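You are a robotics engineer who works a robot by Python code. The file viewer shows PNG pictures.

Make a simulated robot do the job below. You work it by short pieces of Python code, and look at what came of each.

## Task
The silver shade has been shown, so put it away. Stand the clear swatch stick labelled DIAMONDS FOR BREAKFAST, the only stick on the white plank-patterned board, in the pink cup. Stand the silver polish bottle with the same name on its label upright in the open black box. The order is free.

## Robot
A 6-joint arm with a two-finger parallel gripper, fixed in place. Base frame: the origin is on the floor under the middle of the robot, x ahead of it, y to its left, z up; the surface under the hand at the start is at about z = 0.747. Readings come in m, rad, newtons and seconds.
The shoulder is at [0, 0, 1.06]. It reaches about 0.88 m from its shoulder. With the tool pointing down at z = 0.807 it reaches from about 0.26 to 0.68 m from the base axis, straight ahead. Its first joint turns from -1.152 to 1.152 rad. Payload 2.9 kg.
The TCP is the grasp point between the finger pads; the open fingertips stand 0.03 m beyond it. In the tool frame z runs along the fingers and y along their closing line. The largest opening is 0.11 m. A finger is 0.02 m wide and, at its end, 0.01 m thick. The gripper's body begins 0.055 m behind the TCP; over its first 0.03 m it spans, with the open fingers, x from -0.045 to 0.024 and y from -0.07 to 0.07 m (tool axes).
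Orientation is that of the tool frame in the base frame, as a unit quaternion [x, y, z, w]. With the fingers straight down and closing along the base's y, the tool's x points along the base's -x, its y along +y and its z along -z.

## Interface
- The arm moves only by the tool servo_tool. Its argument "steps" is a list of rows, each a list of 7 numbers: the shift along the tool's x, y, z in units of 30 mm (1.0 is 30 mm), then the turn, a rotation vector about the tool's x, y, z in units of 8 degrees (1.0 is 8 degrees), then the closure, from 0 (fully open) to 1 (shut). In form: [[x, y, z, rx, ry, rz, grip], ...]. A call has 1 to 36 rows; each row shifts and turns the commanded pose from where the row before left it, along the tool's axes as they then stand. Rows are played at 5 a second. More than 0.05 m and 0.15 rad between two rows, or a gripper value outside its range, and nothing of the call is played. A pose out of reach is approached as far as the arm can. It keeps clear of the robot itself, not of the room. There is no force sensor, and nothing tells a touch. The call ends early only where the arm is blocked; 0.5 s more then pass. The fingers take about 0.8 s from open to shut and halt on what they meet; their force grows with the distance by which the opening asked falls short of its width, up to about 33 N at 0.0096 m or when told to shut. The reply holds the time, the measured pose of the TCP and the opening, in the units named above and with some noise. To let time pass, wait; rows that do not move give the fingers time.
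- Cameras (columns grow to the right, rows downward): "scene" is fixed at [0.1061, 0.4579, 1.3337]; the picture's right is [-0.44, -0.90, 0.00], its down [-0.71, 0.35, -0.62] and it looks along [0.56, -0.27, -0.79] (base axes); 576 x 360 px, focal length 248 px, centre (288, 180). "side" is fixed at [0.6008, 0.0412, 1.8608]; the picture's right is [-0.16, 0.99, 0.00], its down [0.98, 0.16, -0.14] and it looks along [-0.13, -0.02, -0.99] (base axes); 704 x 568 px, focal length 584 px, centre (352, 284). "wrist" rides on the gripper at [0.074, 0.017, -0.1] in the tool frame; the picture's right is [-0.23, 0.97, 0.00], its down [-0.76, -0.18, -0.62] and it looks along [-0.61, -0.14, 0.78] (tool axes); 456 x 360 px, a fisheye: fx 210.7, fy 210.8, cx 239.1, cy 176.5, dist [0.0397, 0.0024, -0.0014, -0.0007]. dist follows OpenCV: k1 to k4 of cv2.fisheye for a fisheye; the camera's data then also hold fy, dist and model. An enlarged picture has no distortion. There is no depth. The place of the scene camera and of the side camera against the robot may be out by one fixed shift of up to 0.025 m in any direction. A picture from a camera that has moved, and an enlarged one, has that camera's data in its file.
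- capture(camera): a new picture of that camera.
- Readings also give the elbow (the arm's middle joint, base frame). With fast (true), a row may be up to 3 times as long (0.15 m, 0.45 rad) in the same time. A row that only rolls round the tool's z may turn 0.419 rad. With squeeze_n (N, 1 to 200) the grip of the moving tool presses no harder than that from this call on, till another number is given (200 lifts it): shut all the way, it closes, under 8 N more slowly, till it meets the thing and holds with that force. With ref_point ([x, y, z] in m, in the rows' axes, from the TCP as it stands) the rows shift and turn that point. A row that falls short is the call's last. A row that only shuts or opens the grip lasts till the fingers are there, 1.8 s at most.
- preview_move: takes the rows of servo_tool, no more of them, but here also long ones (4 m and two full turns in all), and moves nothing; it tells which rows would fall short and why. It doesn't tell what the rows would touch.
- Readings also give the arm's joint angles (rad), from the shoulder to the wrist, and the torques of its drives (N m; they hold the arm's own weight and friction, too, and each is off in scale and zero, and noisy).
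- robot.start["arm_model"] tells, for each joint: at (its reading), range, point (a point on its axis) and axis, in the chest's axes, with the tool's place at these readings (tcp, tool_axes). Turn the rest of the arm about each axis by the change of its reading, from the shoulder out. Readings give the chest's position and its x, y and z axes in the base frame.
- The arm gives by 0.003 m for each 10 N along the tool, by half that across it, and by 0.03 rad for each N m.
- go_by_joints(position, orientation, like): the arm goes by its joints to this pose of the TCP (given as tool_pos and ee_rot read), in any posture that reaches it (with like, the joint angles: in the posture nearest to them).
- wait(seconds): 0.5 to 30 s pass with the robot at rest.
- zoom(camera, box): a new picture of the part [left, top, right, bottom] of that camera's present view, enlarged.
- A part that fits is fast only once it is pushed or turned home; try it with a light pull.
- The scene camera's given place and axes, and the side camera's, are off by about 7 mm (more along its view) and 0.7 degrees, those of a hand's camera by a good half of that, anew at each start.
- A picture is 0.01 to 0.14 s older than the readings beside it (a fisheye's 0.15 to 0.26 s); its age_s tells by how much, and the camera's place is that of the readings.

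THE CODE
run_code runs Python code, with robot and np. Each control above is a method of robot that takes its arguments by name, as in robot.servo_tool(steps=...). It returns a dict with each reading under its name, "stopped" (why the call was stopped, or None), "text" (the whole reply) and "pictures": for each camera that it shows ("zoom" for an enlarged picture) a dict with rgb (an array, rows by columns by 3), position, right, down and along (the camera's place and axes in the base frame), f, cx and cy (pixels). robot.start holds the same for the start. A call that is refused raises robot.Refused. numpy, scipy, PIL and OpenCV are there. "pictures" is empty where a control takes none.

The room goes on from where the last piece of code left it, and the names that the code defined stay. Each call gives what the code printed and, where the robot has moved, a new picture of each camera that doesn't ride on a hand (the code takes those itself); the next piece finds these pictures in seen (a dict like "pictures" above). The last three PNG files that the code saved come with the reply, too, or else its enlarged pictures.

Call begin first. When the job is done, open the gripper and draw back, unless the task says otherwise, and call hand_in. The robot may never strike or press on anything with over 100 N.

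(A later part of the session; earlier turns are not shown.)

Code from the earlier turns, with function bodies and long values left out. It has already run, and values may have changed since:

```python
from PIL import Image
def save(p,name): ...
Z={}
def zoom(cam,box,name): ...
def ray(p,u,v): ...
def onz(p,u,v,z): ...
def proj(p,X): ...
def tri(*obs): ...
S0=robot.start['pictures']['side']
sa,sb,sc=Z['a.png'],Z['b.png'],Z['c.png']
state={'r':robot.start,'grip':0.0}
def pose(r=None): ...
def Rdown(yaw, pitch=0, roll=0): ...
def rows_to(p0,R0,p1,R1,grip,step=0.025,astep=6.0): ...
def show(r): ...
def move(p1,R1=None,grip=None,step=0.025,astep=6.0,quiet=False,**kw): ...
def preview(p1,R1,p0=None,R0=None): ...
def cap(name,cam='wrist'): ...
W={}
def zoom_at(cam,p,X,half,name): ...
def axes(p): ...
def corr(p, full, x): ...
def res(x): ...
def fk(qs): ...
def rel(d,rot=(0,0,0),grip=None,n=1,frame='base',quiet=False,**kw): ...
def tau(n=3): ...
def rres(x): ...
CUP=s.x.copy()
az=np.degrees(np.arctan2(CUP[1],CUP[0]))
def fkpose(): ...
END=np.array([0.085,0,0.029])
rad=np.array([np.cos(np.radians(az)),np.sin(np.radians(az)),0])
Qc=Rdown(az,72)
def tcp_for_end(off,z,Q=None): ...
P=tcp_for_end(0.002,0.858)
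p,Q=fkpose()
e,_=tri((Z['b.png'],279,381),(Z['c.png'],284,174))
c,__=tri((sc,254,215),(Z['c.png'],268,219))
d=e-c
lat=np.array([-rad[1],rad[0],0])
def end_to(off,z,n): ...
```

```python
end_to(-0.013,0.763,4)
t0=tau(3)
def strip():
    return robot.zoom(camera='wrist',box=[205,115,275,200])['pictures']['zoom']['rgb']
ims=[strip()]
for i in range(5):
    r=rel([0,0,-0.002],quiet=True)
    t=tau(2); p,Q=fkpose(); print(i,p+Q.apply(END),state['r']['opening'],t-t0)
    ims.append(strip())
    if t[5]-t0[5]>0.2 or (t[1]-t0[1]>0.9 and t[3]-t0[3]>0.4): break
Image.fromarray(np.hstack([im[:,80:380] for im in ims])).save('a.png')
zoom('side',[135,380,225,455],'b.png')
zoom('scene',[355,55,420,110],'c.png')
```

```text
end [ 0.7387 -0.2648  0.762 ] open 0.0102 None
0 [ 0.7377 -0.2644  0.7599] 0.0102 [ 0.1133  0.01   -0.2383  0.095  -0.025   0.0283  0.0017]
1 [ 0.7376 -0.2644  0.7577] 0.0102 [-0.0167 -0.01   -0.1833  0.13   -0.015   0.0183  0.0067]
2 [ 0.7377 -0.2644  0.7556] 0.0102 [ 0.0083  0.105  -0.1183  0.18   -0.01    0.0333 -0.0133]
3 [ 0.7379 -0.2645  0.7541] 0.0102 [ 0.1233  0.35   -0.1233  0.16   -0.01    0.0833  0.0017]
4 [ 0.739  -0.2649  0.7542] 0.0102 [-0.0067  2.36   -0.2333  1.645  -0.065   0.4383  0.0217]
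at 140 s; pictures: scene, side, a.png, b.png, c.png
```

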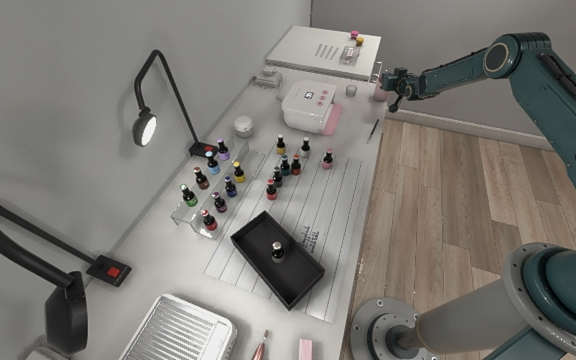

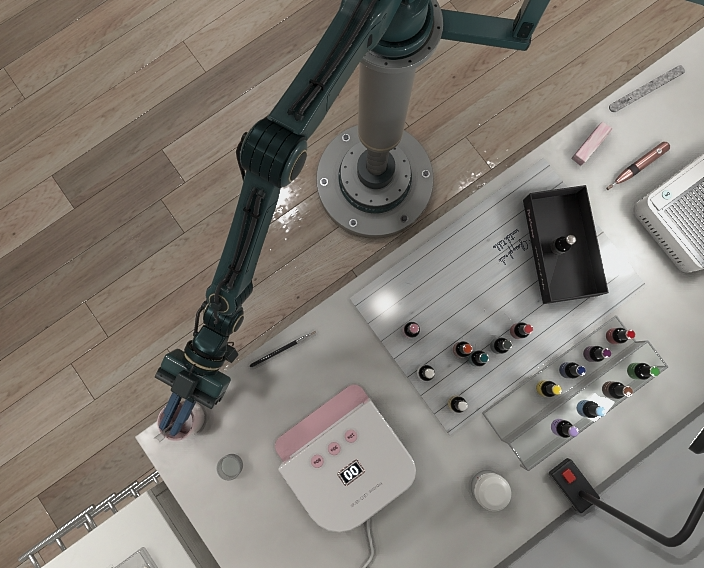

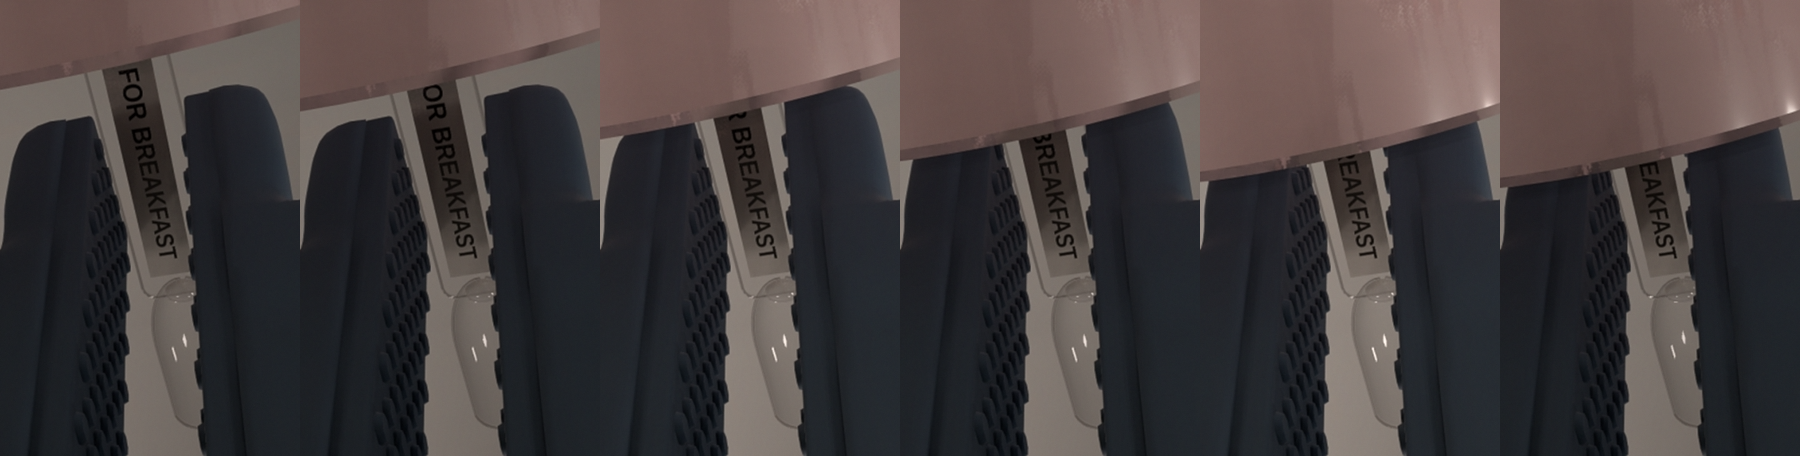

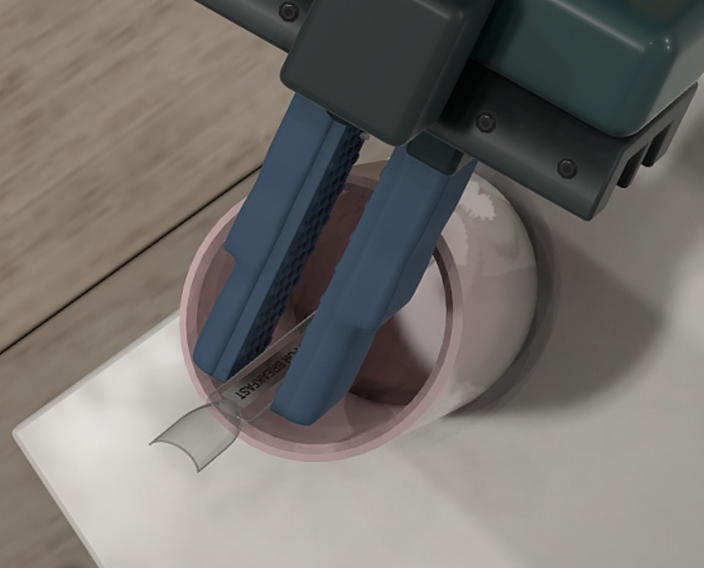

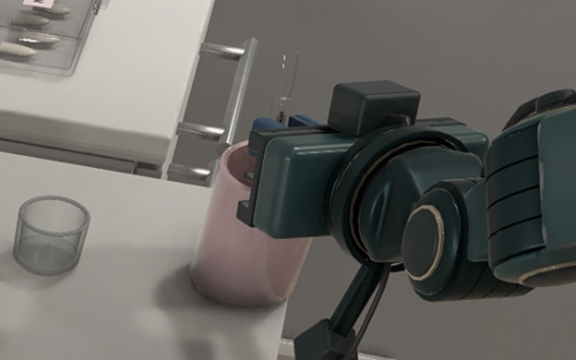

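```python
rel([0,0,0.0022])
rel([0,0,0],grip=0.84)
r=robot.wait(seconds=1.5); state['r']=r; show(r)
W[26]=cap('a.png')
zoom('side',[135,380,225,455],'b.png')
zoom('scene',[355,55,420,110],'c.png')
```

```text
t 140.2 pos [ 0.7368 -0.2649  0.8423] z-axis [ 0.8972 -0.3167 -0.3077] y-axis [0.3332 0.9429 0.0011] open 0.0102 stopped None
  q [0.347, 1.326, 0.0, 1.096, -0.009, -0.541, -0.005] tau [0.23, -17.66, -0.39, -4.97, -0.23, -0.46, 0.01]
  fk [ 0.7368 -0.2643  0.8433]
t 140.8 pos [ 0.737  -0.2644  0.8419] z-axis [ 0.8972 -0.3167 -0.3077] y-axis [0.3332 0.9429 0.0011] open 0.0172 stopped None
  q [0.347, 1.326, 0.0, 1.096, -0.009, -0.541, -0.005] tau [0.06, -18.17, -0.31, -6.41, -0.12, -0.64, 0.0]
  fk [ 0.7368 -0.2643  0.8433]
t 142.4 pos [ 0.7372 -0.2645  0.8423] z-axis [ 0.8972 -0.3167 -0.3077] y-axis [0.3332 0.9429 0.0011] open 0.0172 stopped None
  q [0.347, 1.326, 0.0, 1.096, -0.009, -0.541, -0.005] tau [-0.07, -18.19, -0.05, -5.98, -0.14, -0.7, 0.01]
at 142 s; pictures: scene, side, a.png, b.png, c.png
```

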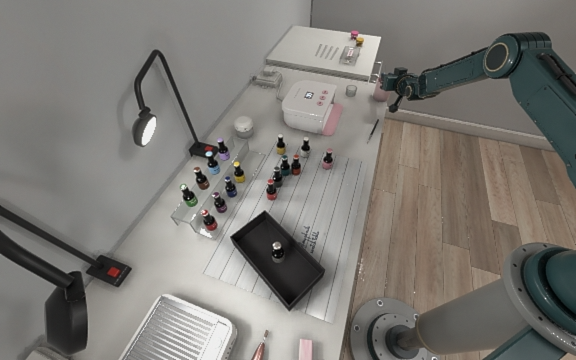

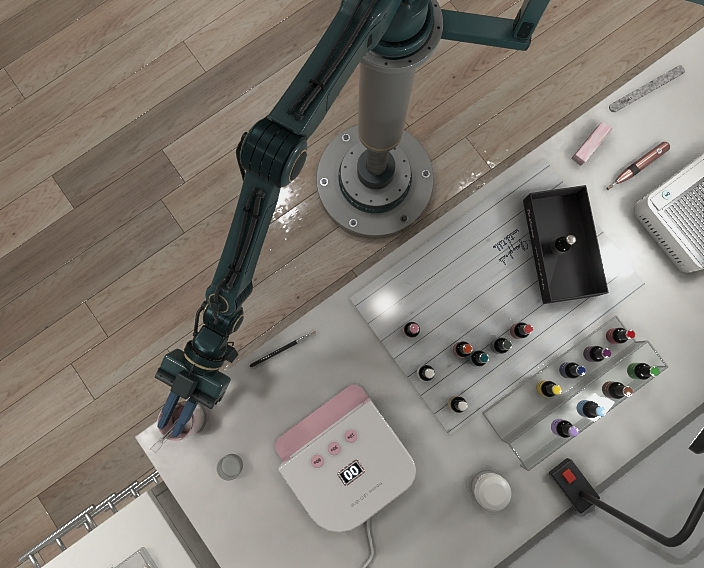

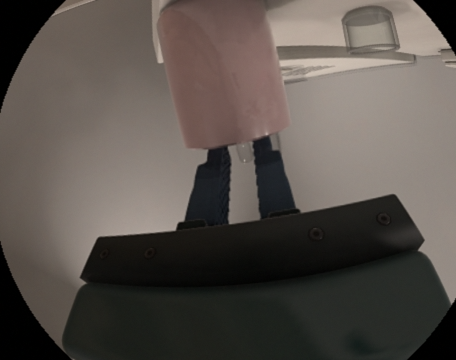

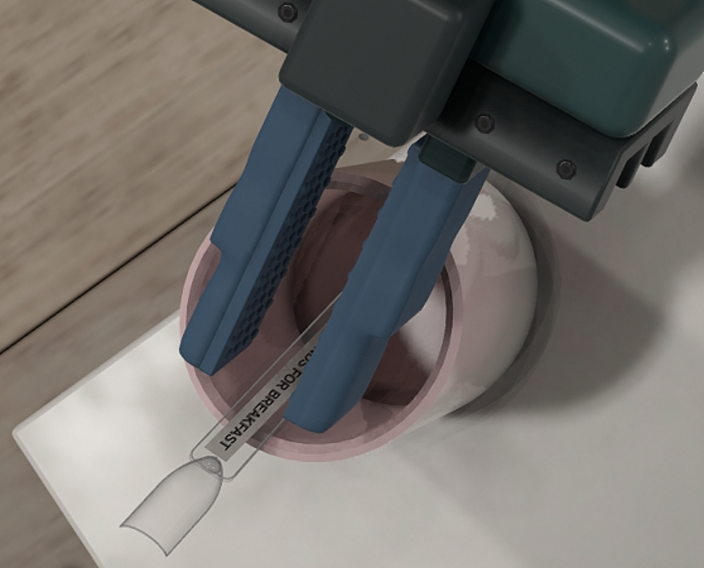

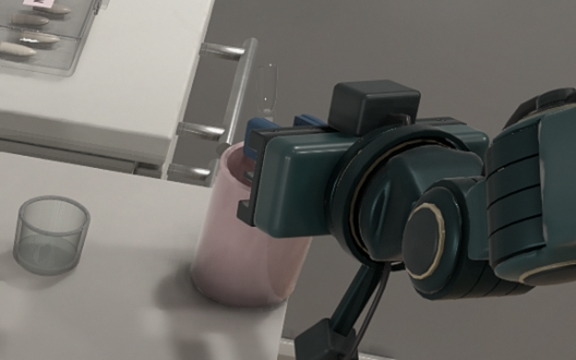

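```python
rel(-0.012*rad+np.array([0,0,0.025]),n=4,quiet=True)
rel(-0.06*rad+np.array([0,0,0.09]),n=7,quiet=True)
r=move([0.62,-0.20,0.98],Rdown(-20,25),grip=0.0,step=0.02,astep=5,squeeze_n=200)
robot.wait(seconds=2)
W[27]=cap('x.png')
zoom_at('wrist',W[27],[CUP[0],CUP[1],0.82],55,'a.png')
Image.open('a.png').rotate(180).save('a.png')
zoom('side',[130,380,260,490],'b.png')
zoom('scene',[350,60,410,110],'c.png')
```

```text
t 147.7 pos [ 0.6194 -0.1977  0.9816] z-axis [ 0.4005 -0.1457 -0.9046] y-axis [ 0.3412  0.94   -0.0004] open 0.11 stopped None
  q [0.302, 0.789, 0.0, 1.323, 0.023, 0.59, 0.028] tau [-0.04, -16.07, -0.2, -6.45, -0.08, -0.34, 0.01]
at 150 s; pictures: scene, side, a.png, b.png, c.png
```

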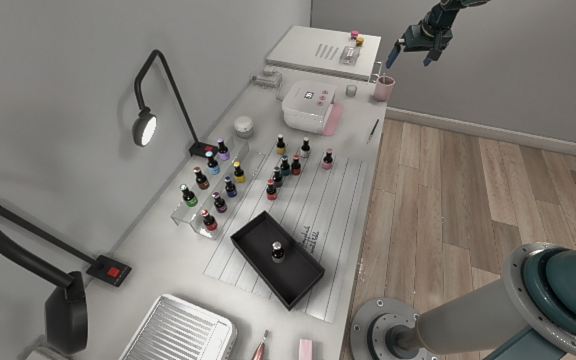

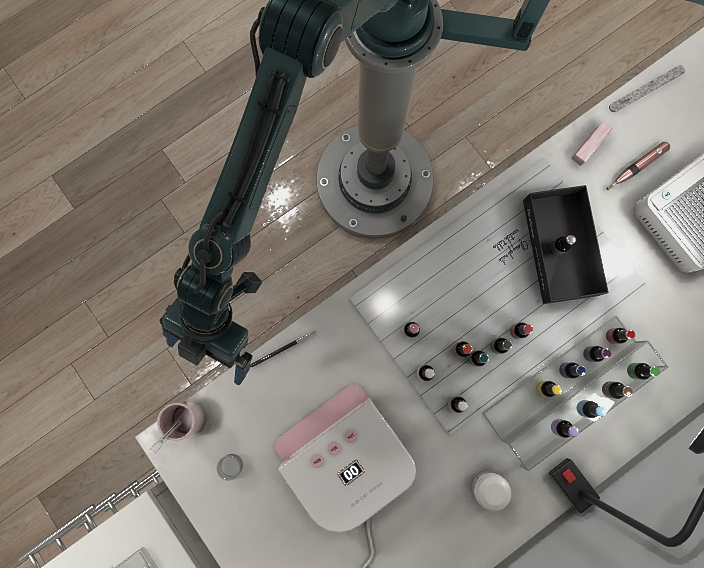

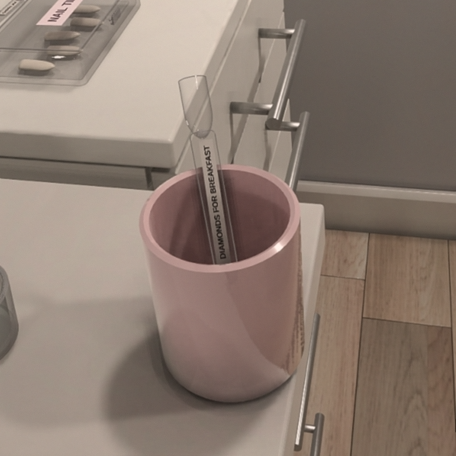

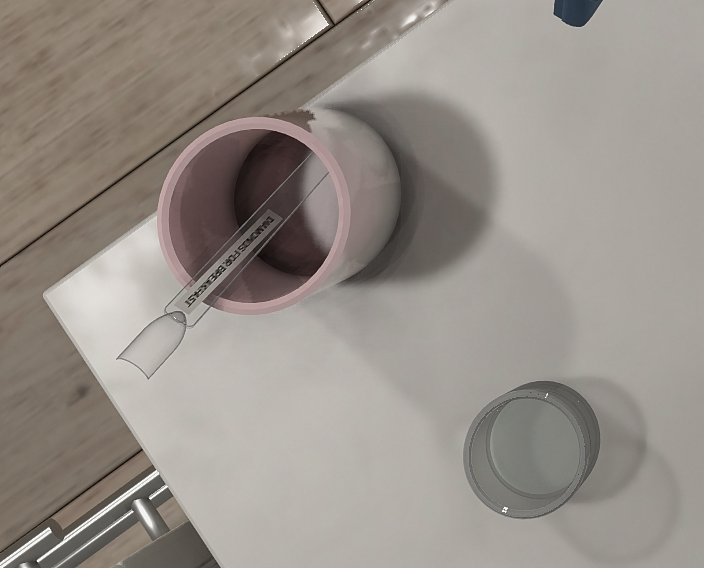

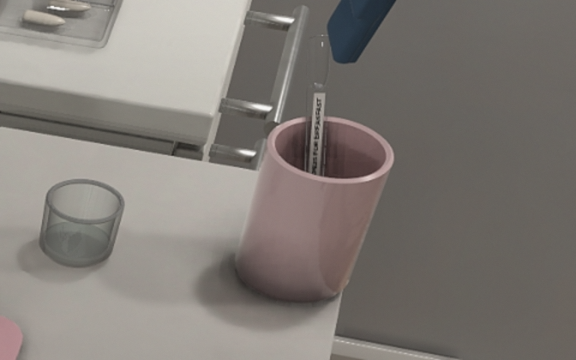

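```python
r=move([0.45,-0.15,1.05],Rdown(-18,5),step=0.02)
robot.wait(seconds=4)
S1=robot.capture(camera='side')['pictures']['side']
a=S0['rgb'].astype(int);b=S1['rgb'].astype(int)
Image.fromarray(np.clip(np.abs(a-b)*3,0,255).astype(np.uint8)).save('a.png')
zoom('scene',[215,135,345,315],'b.png')
zoom('side',[130,380,260,490],'c.png')
```

```text
t 152.2 pos [ 0.4523 -0.1517  1.046 ] z-axis [ 0.0826 -0.0273 -0.9962] y-axis [ 0.3103  0.9506 -0.0003] open 0.11 stopped None
  q [0.321, 0.419, 0.0, 1.695, 0.0, 0.942, -0.007] tau [0.34, -10.7, -0.41, -6.54, -0.09, 0.07, -0.01]
at 156 s; pictures: scene, side, a.png, b.png, c.png
```

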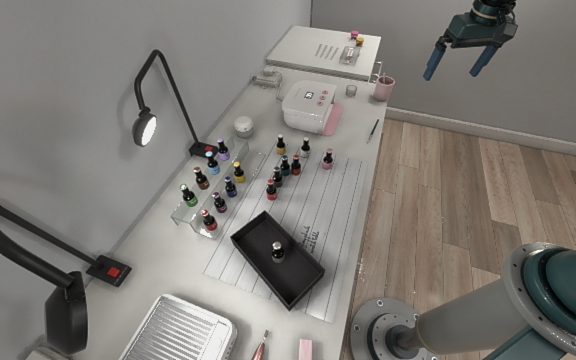

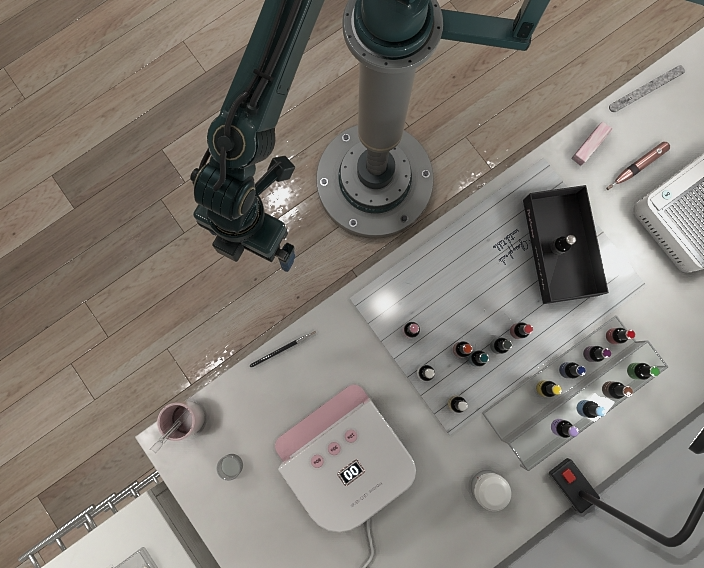

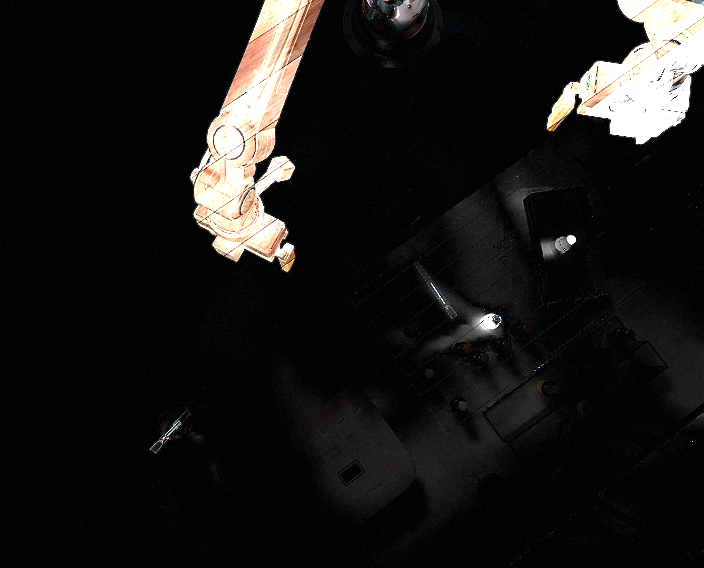

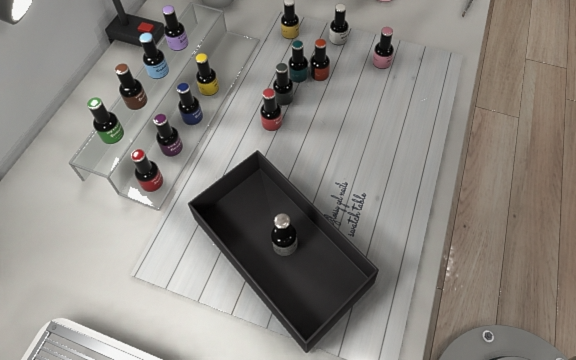

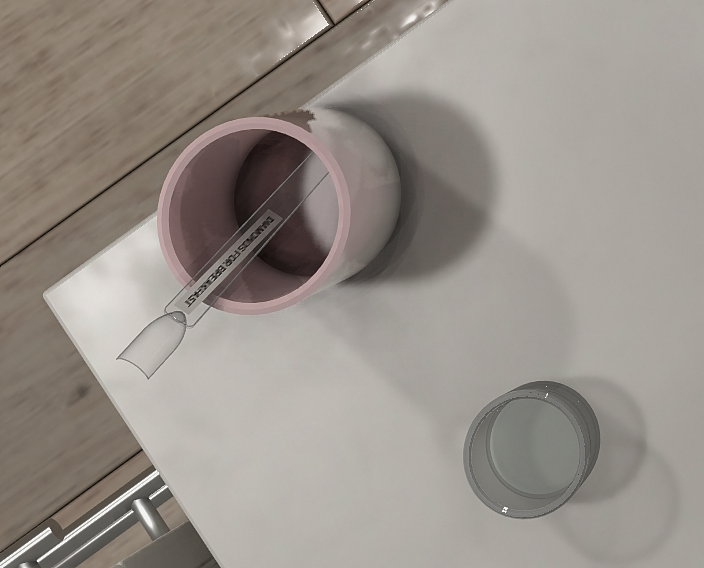

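Request:
hand_in()

```text
Handed in.
```

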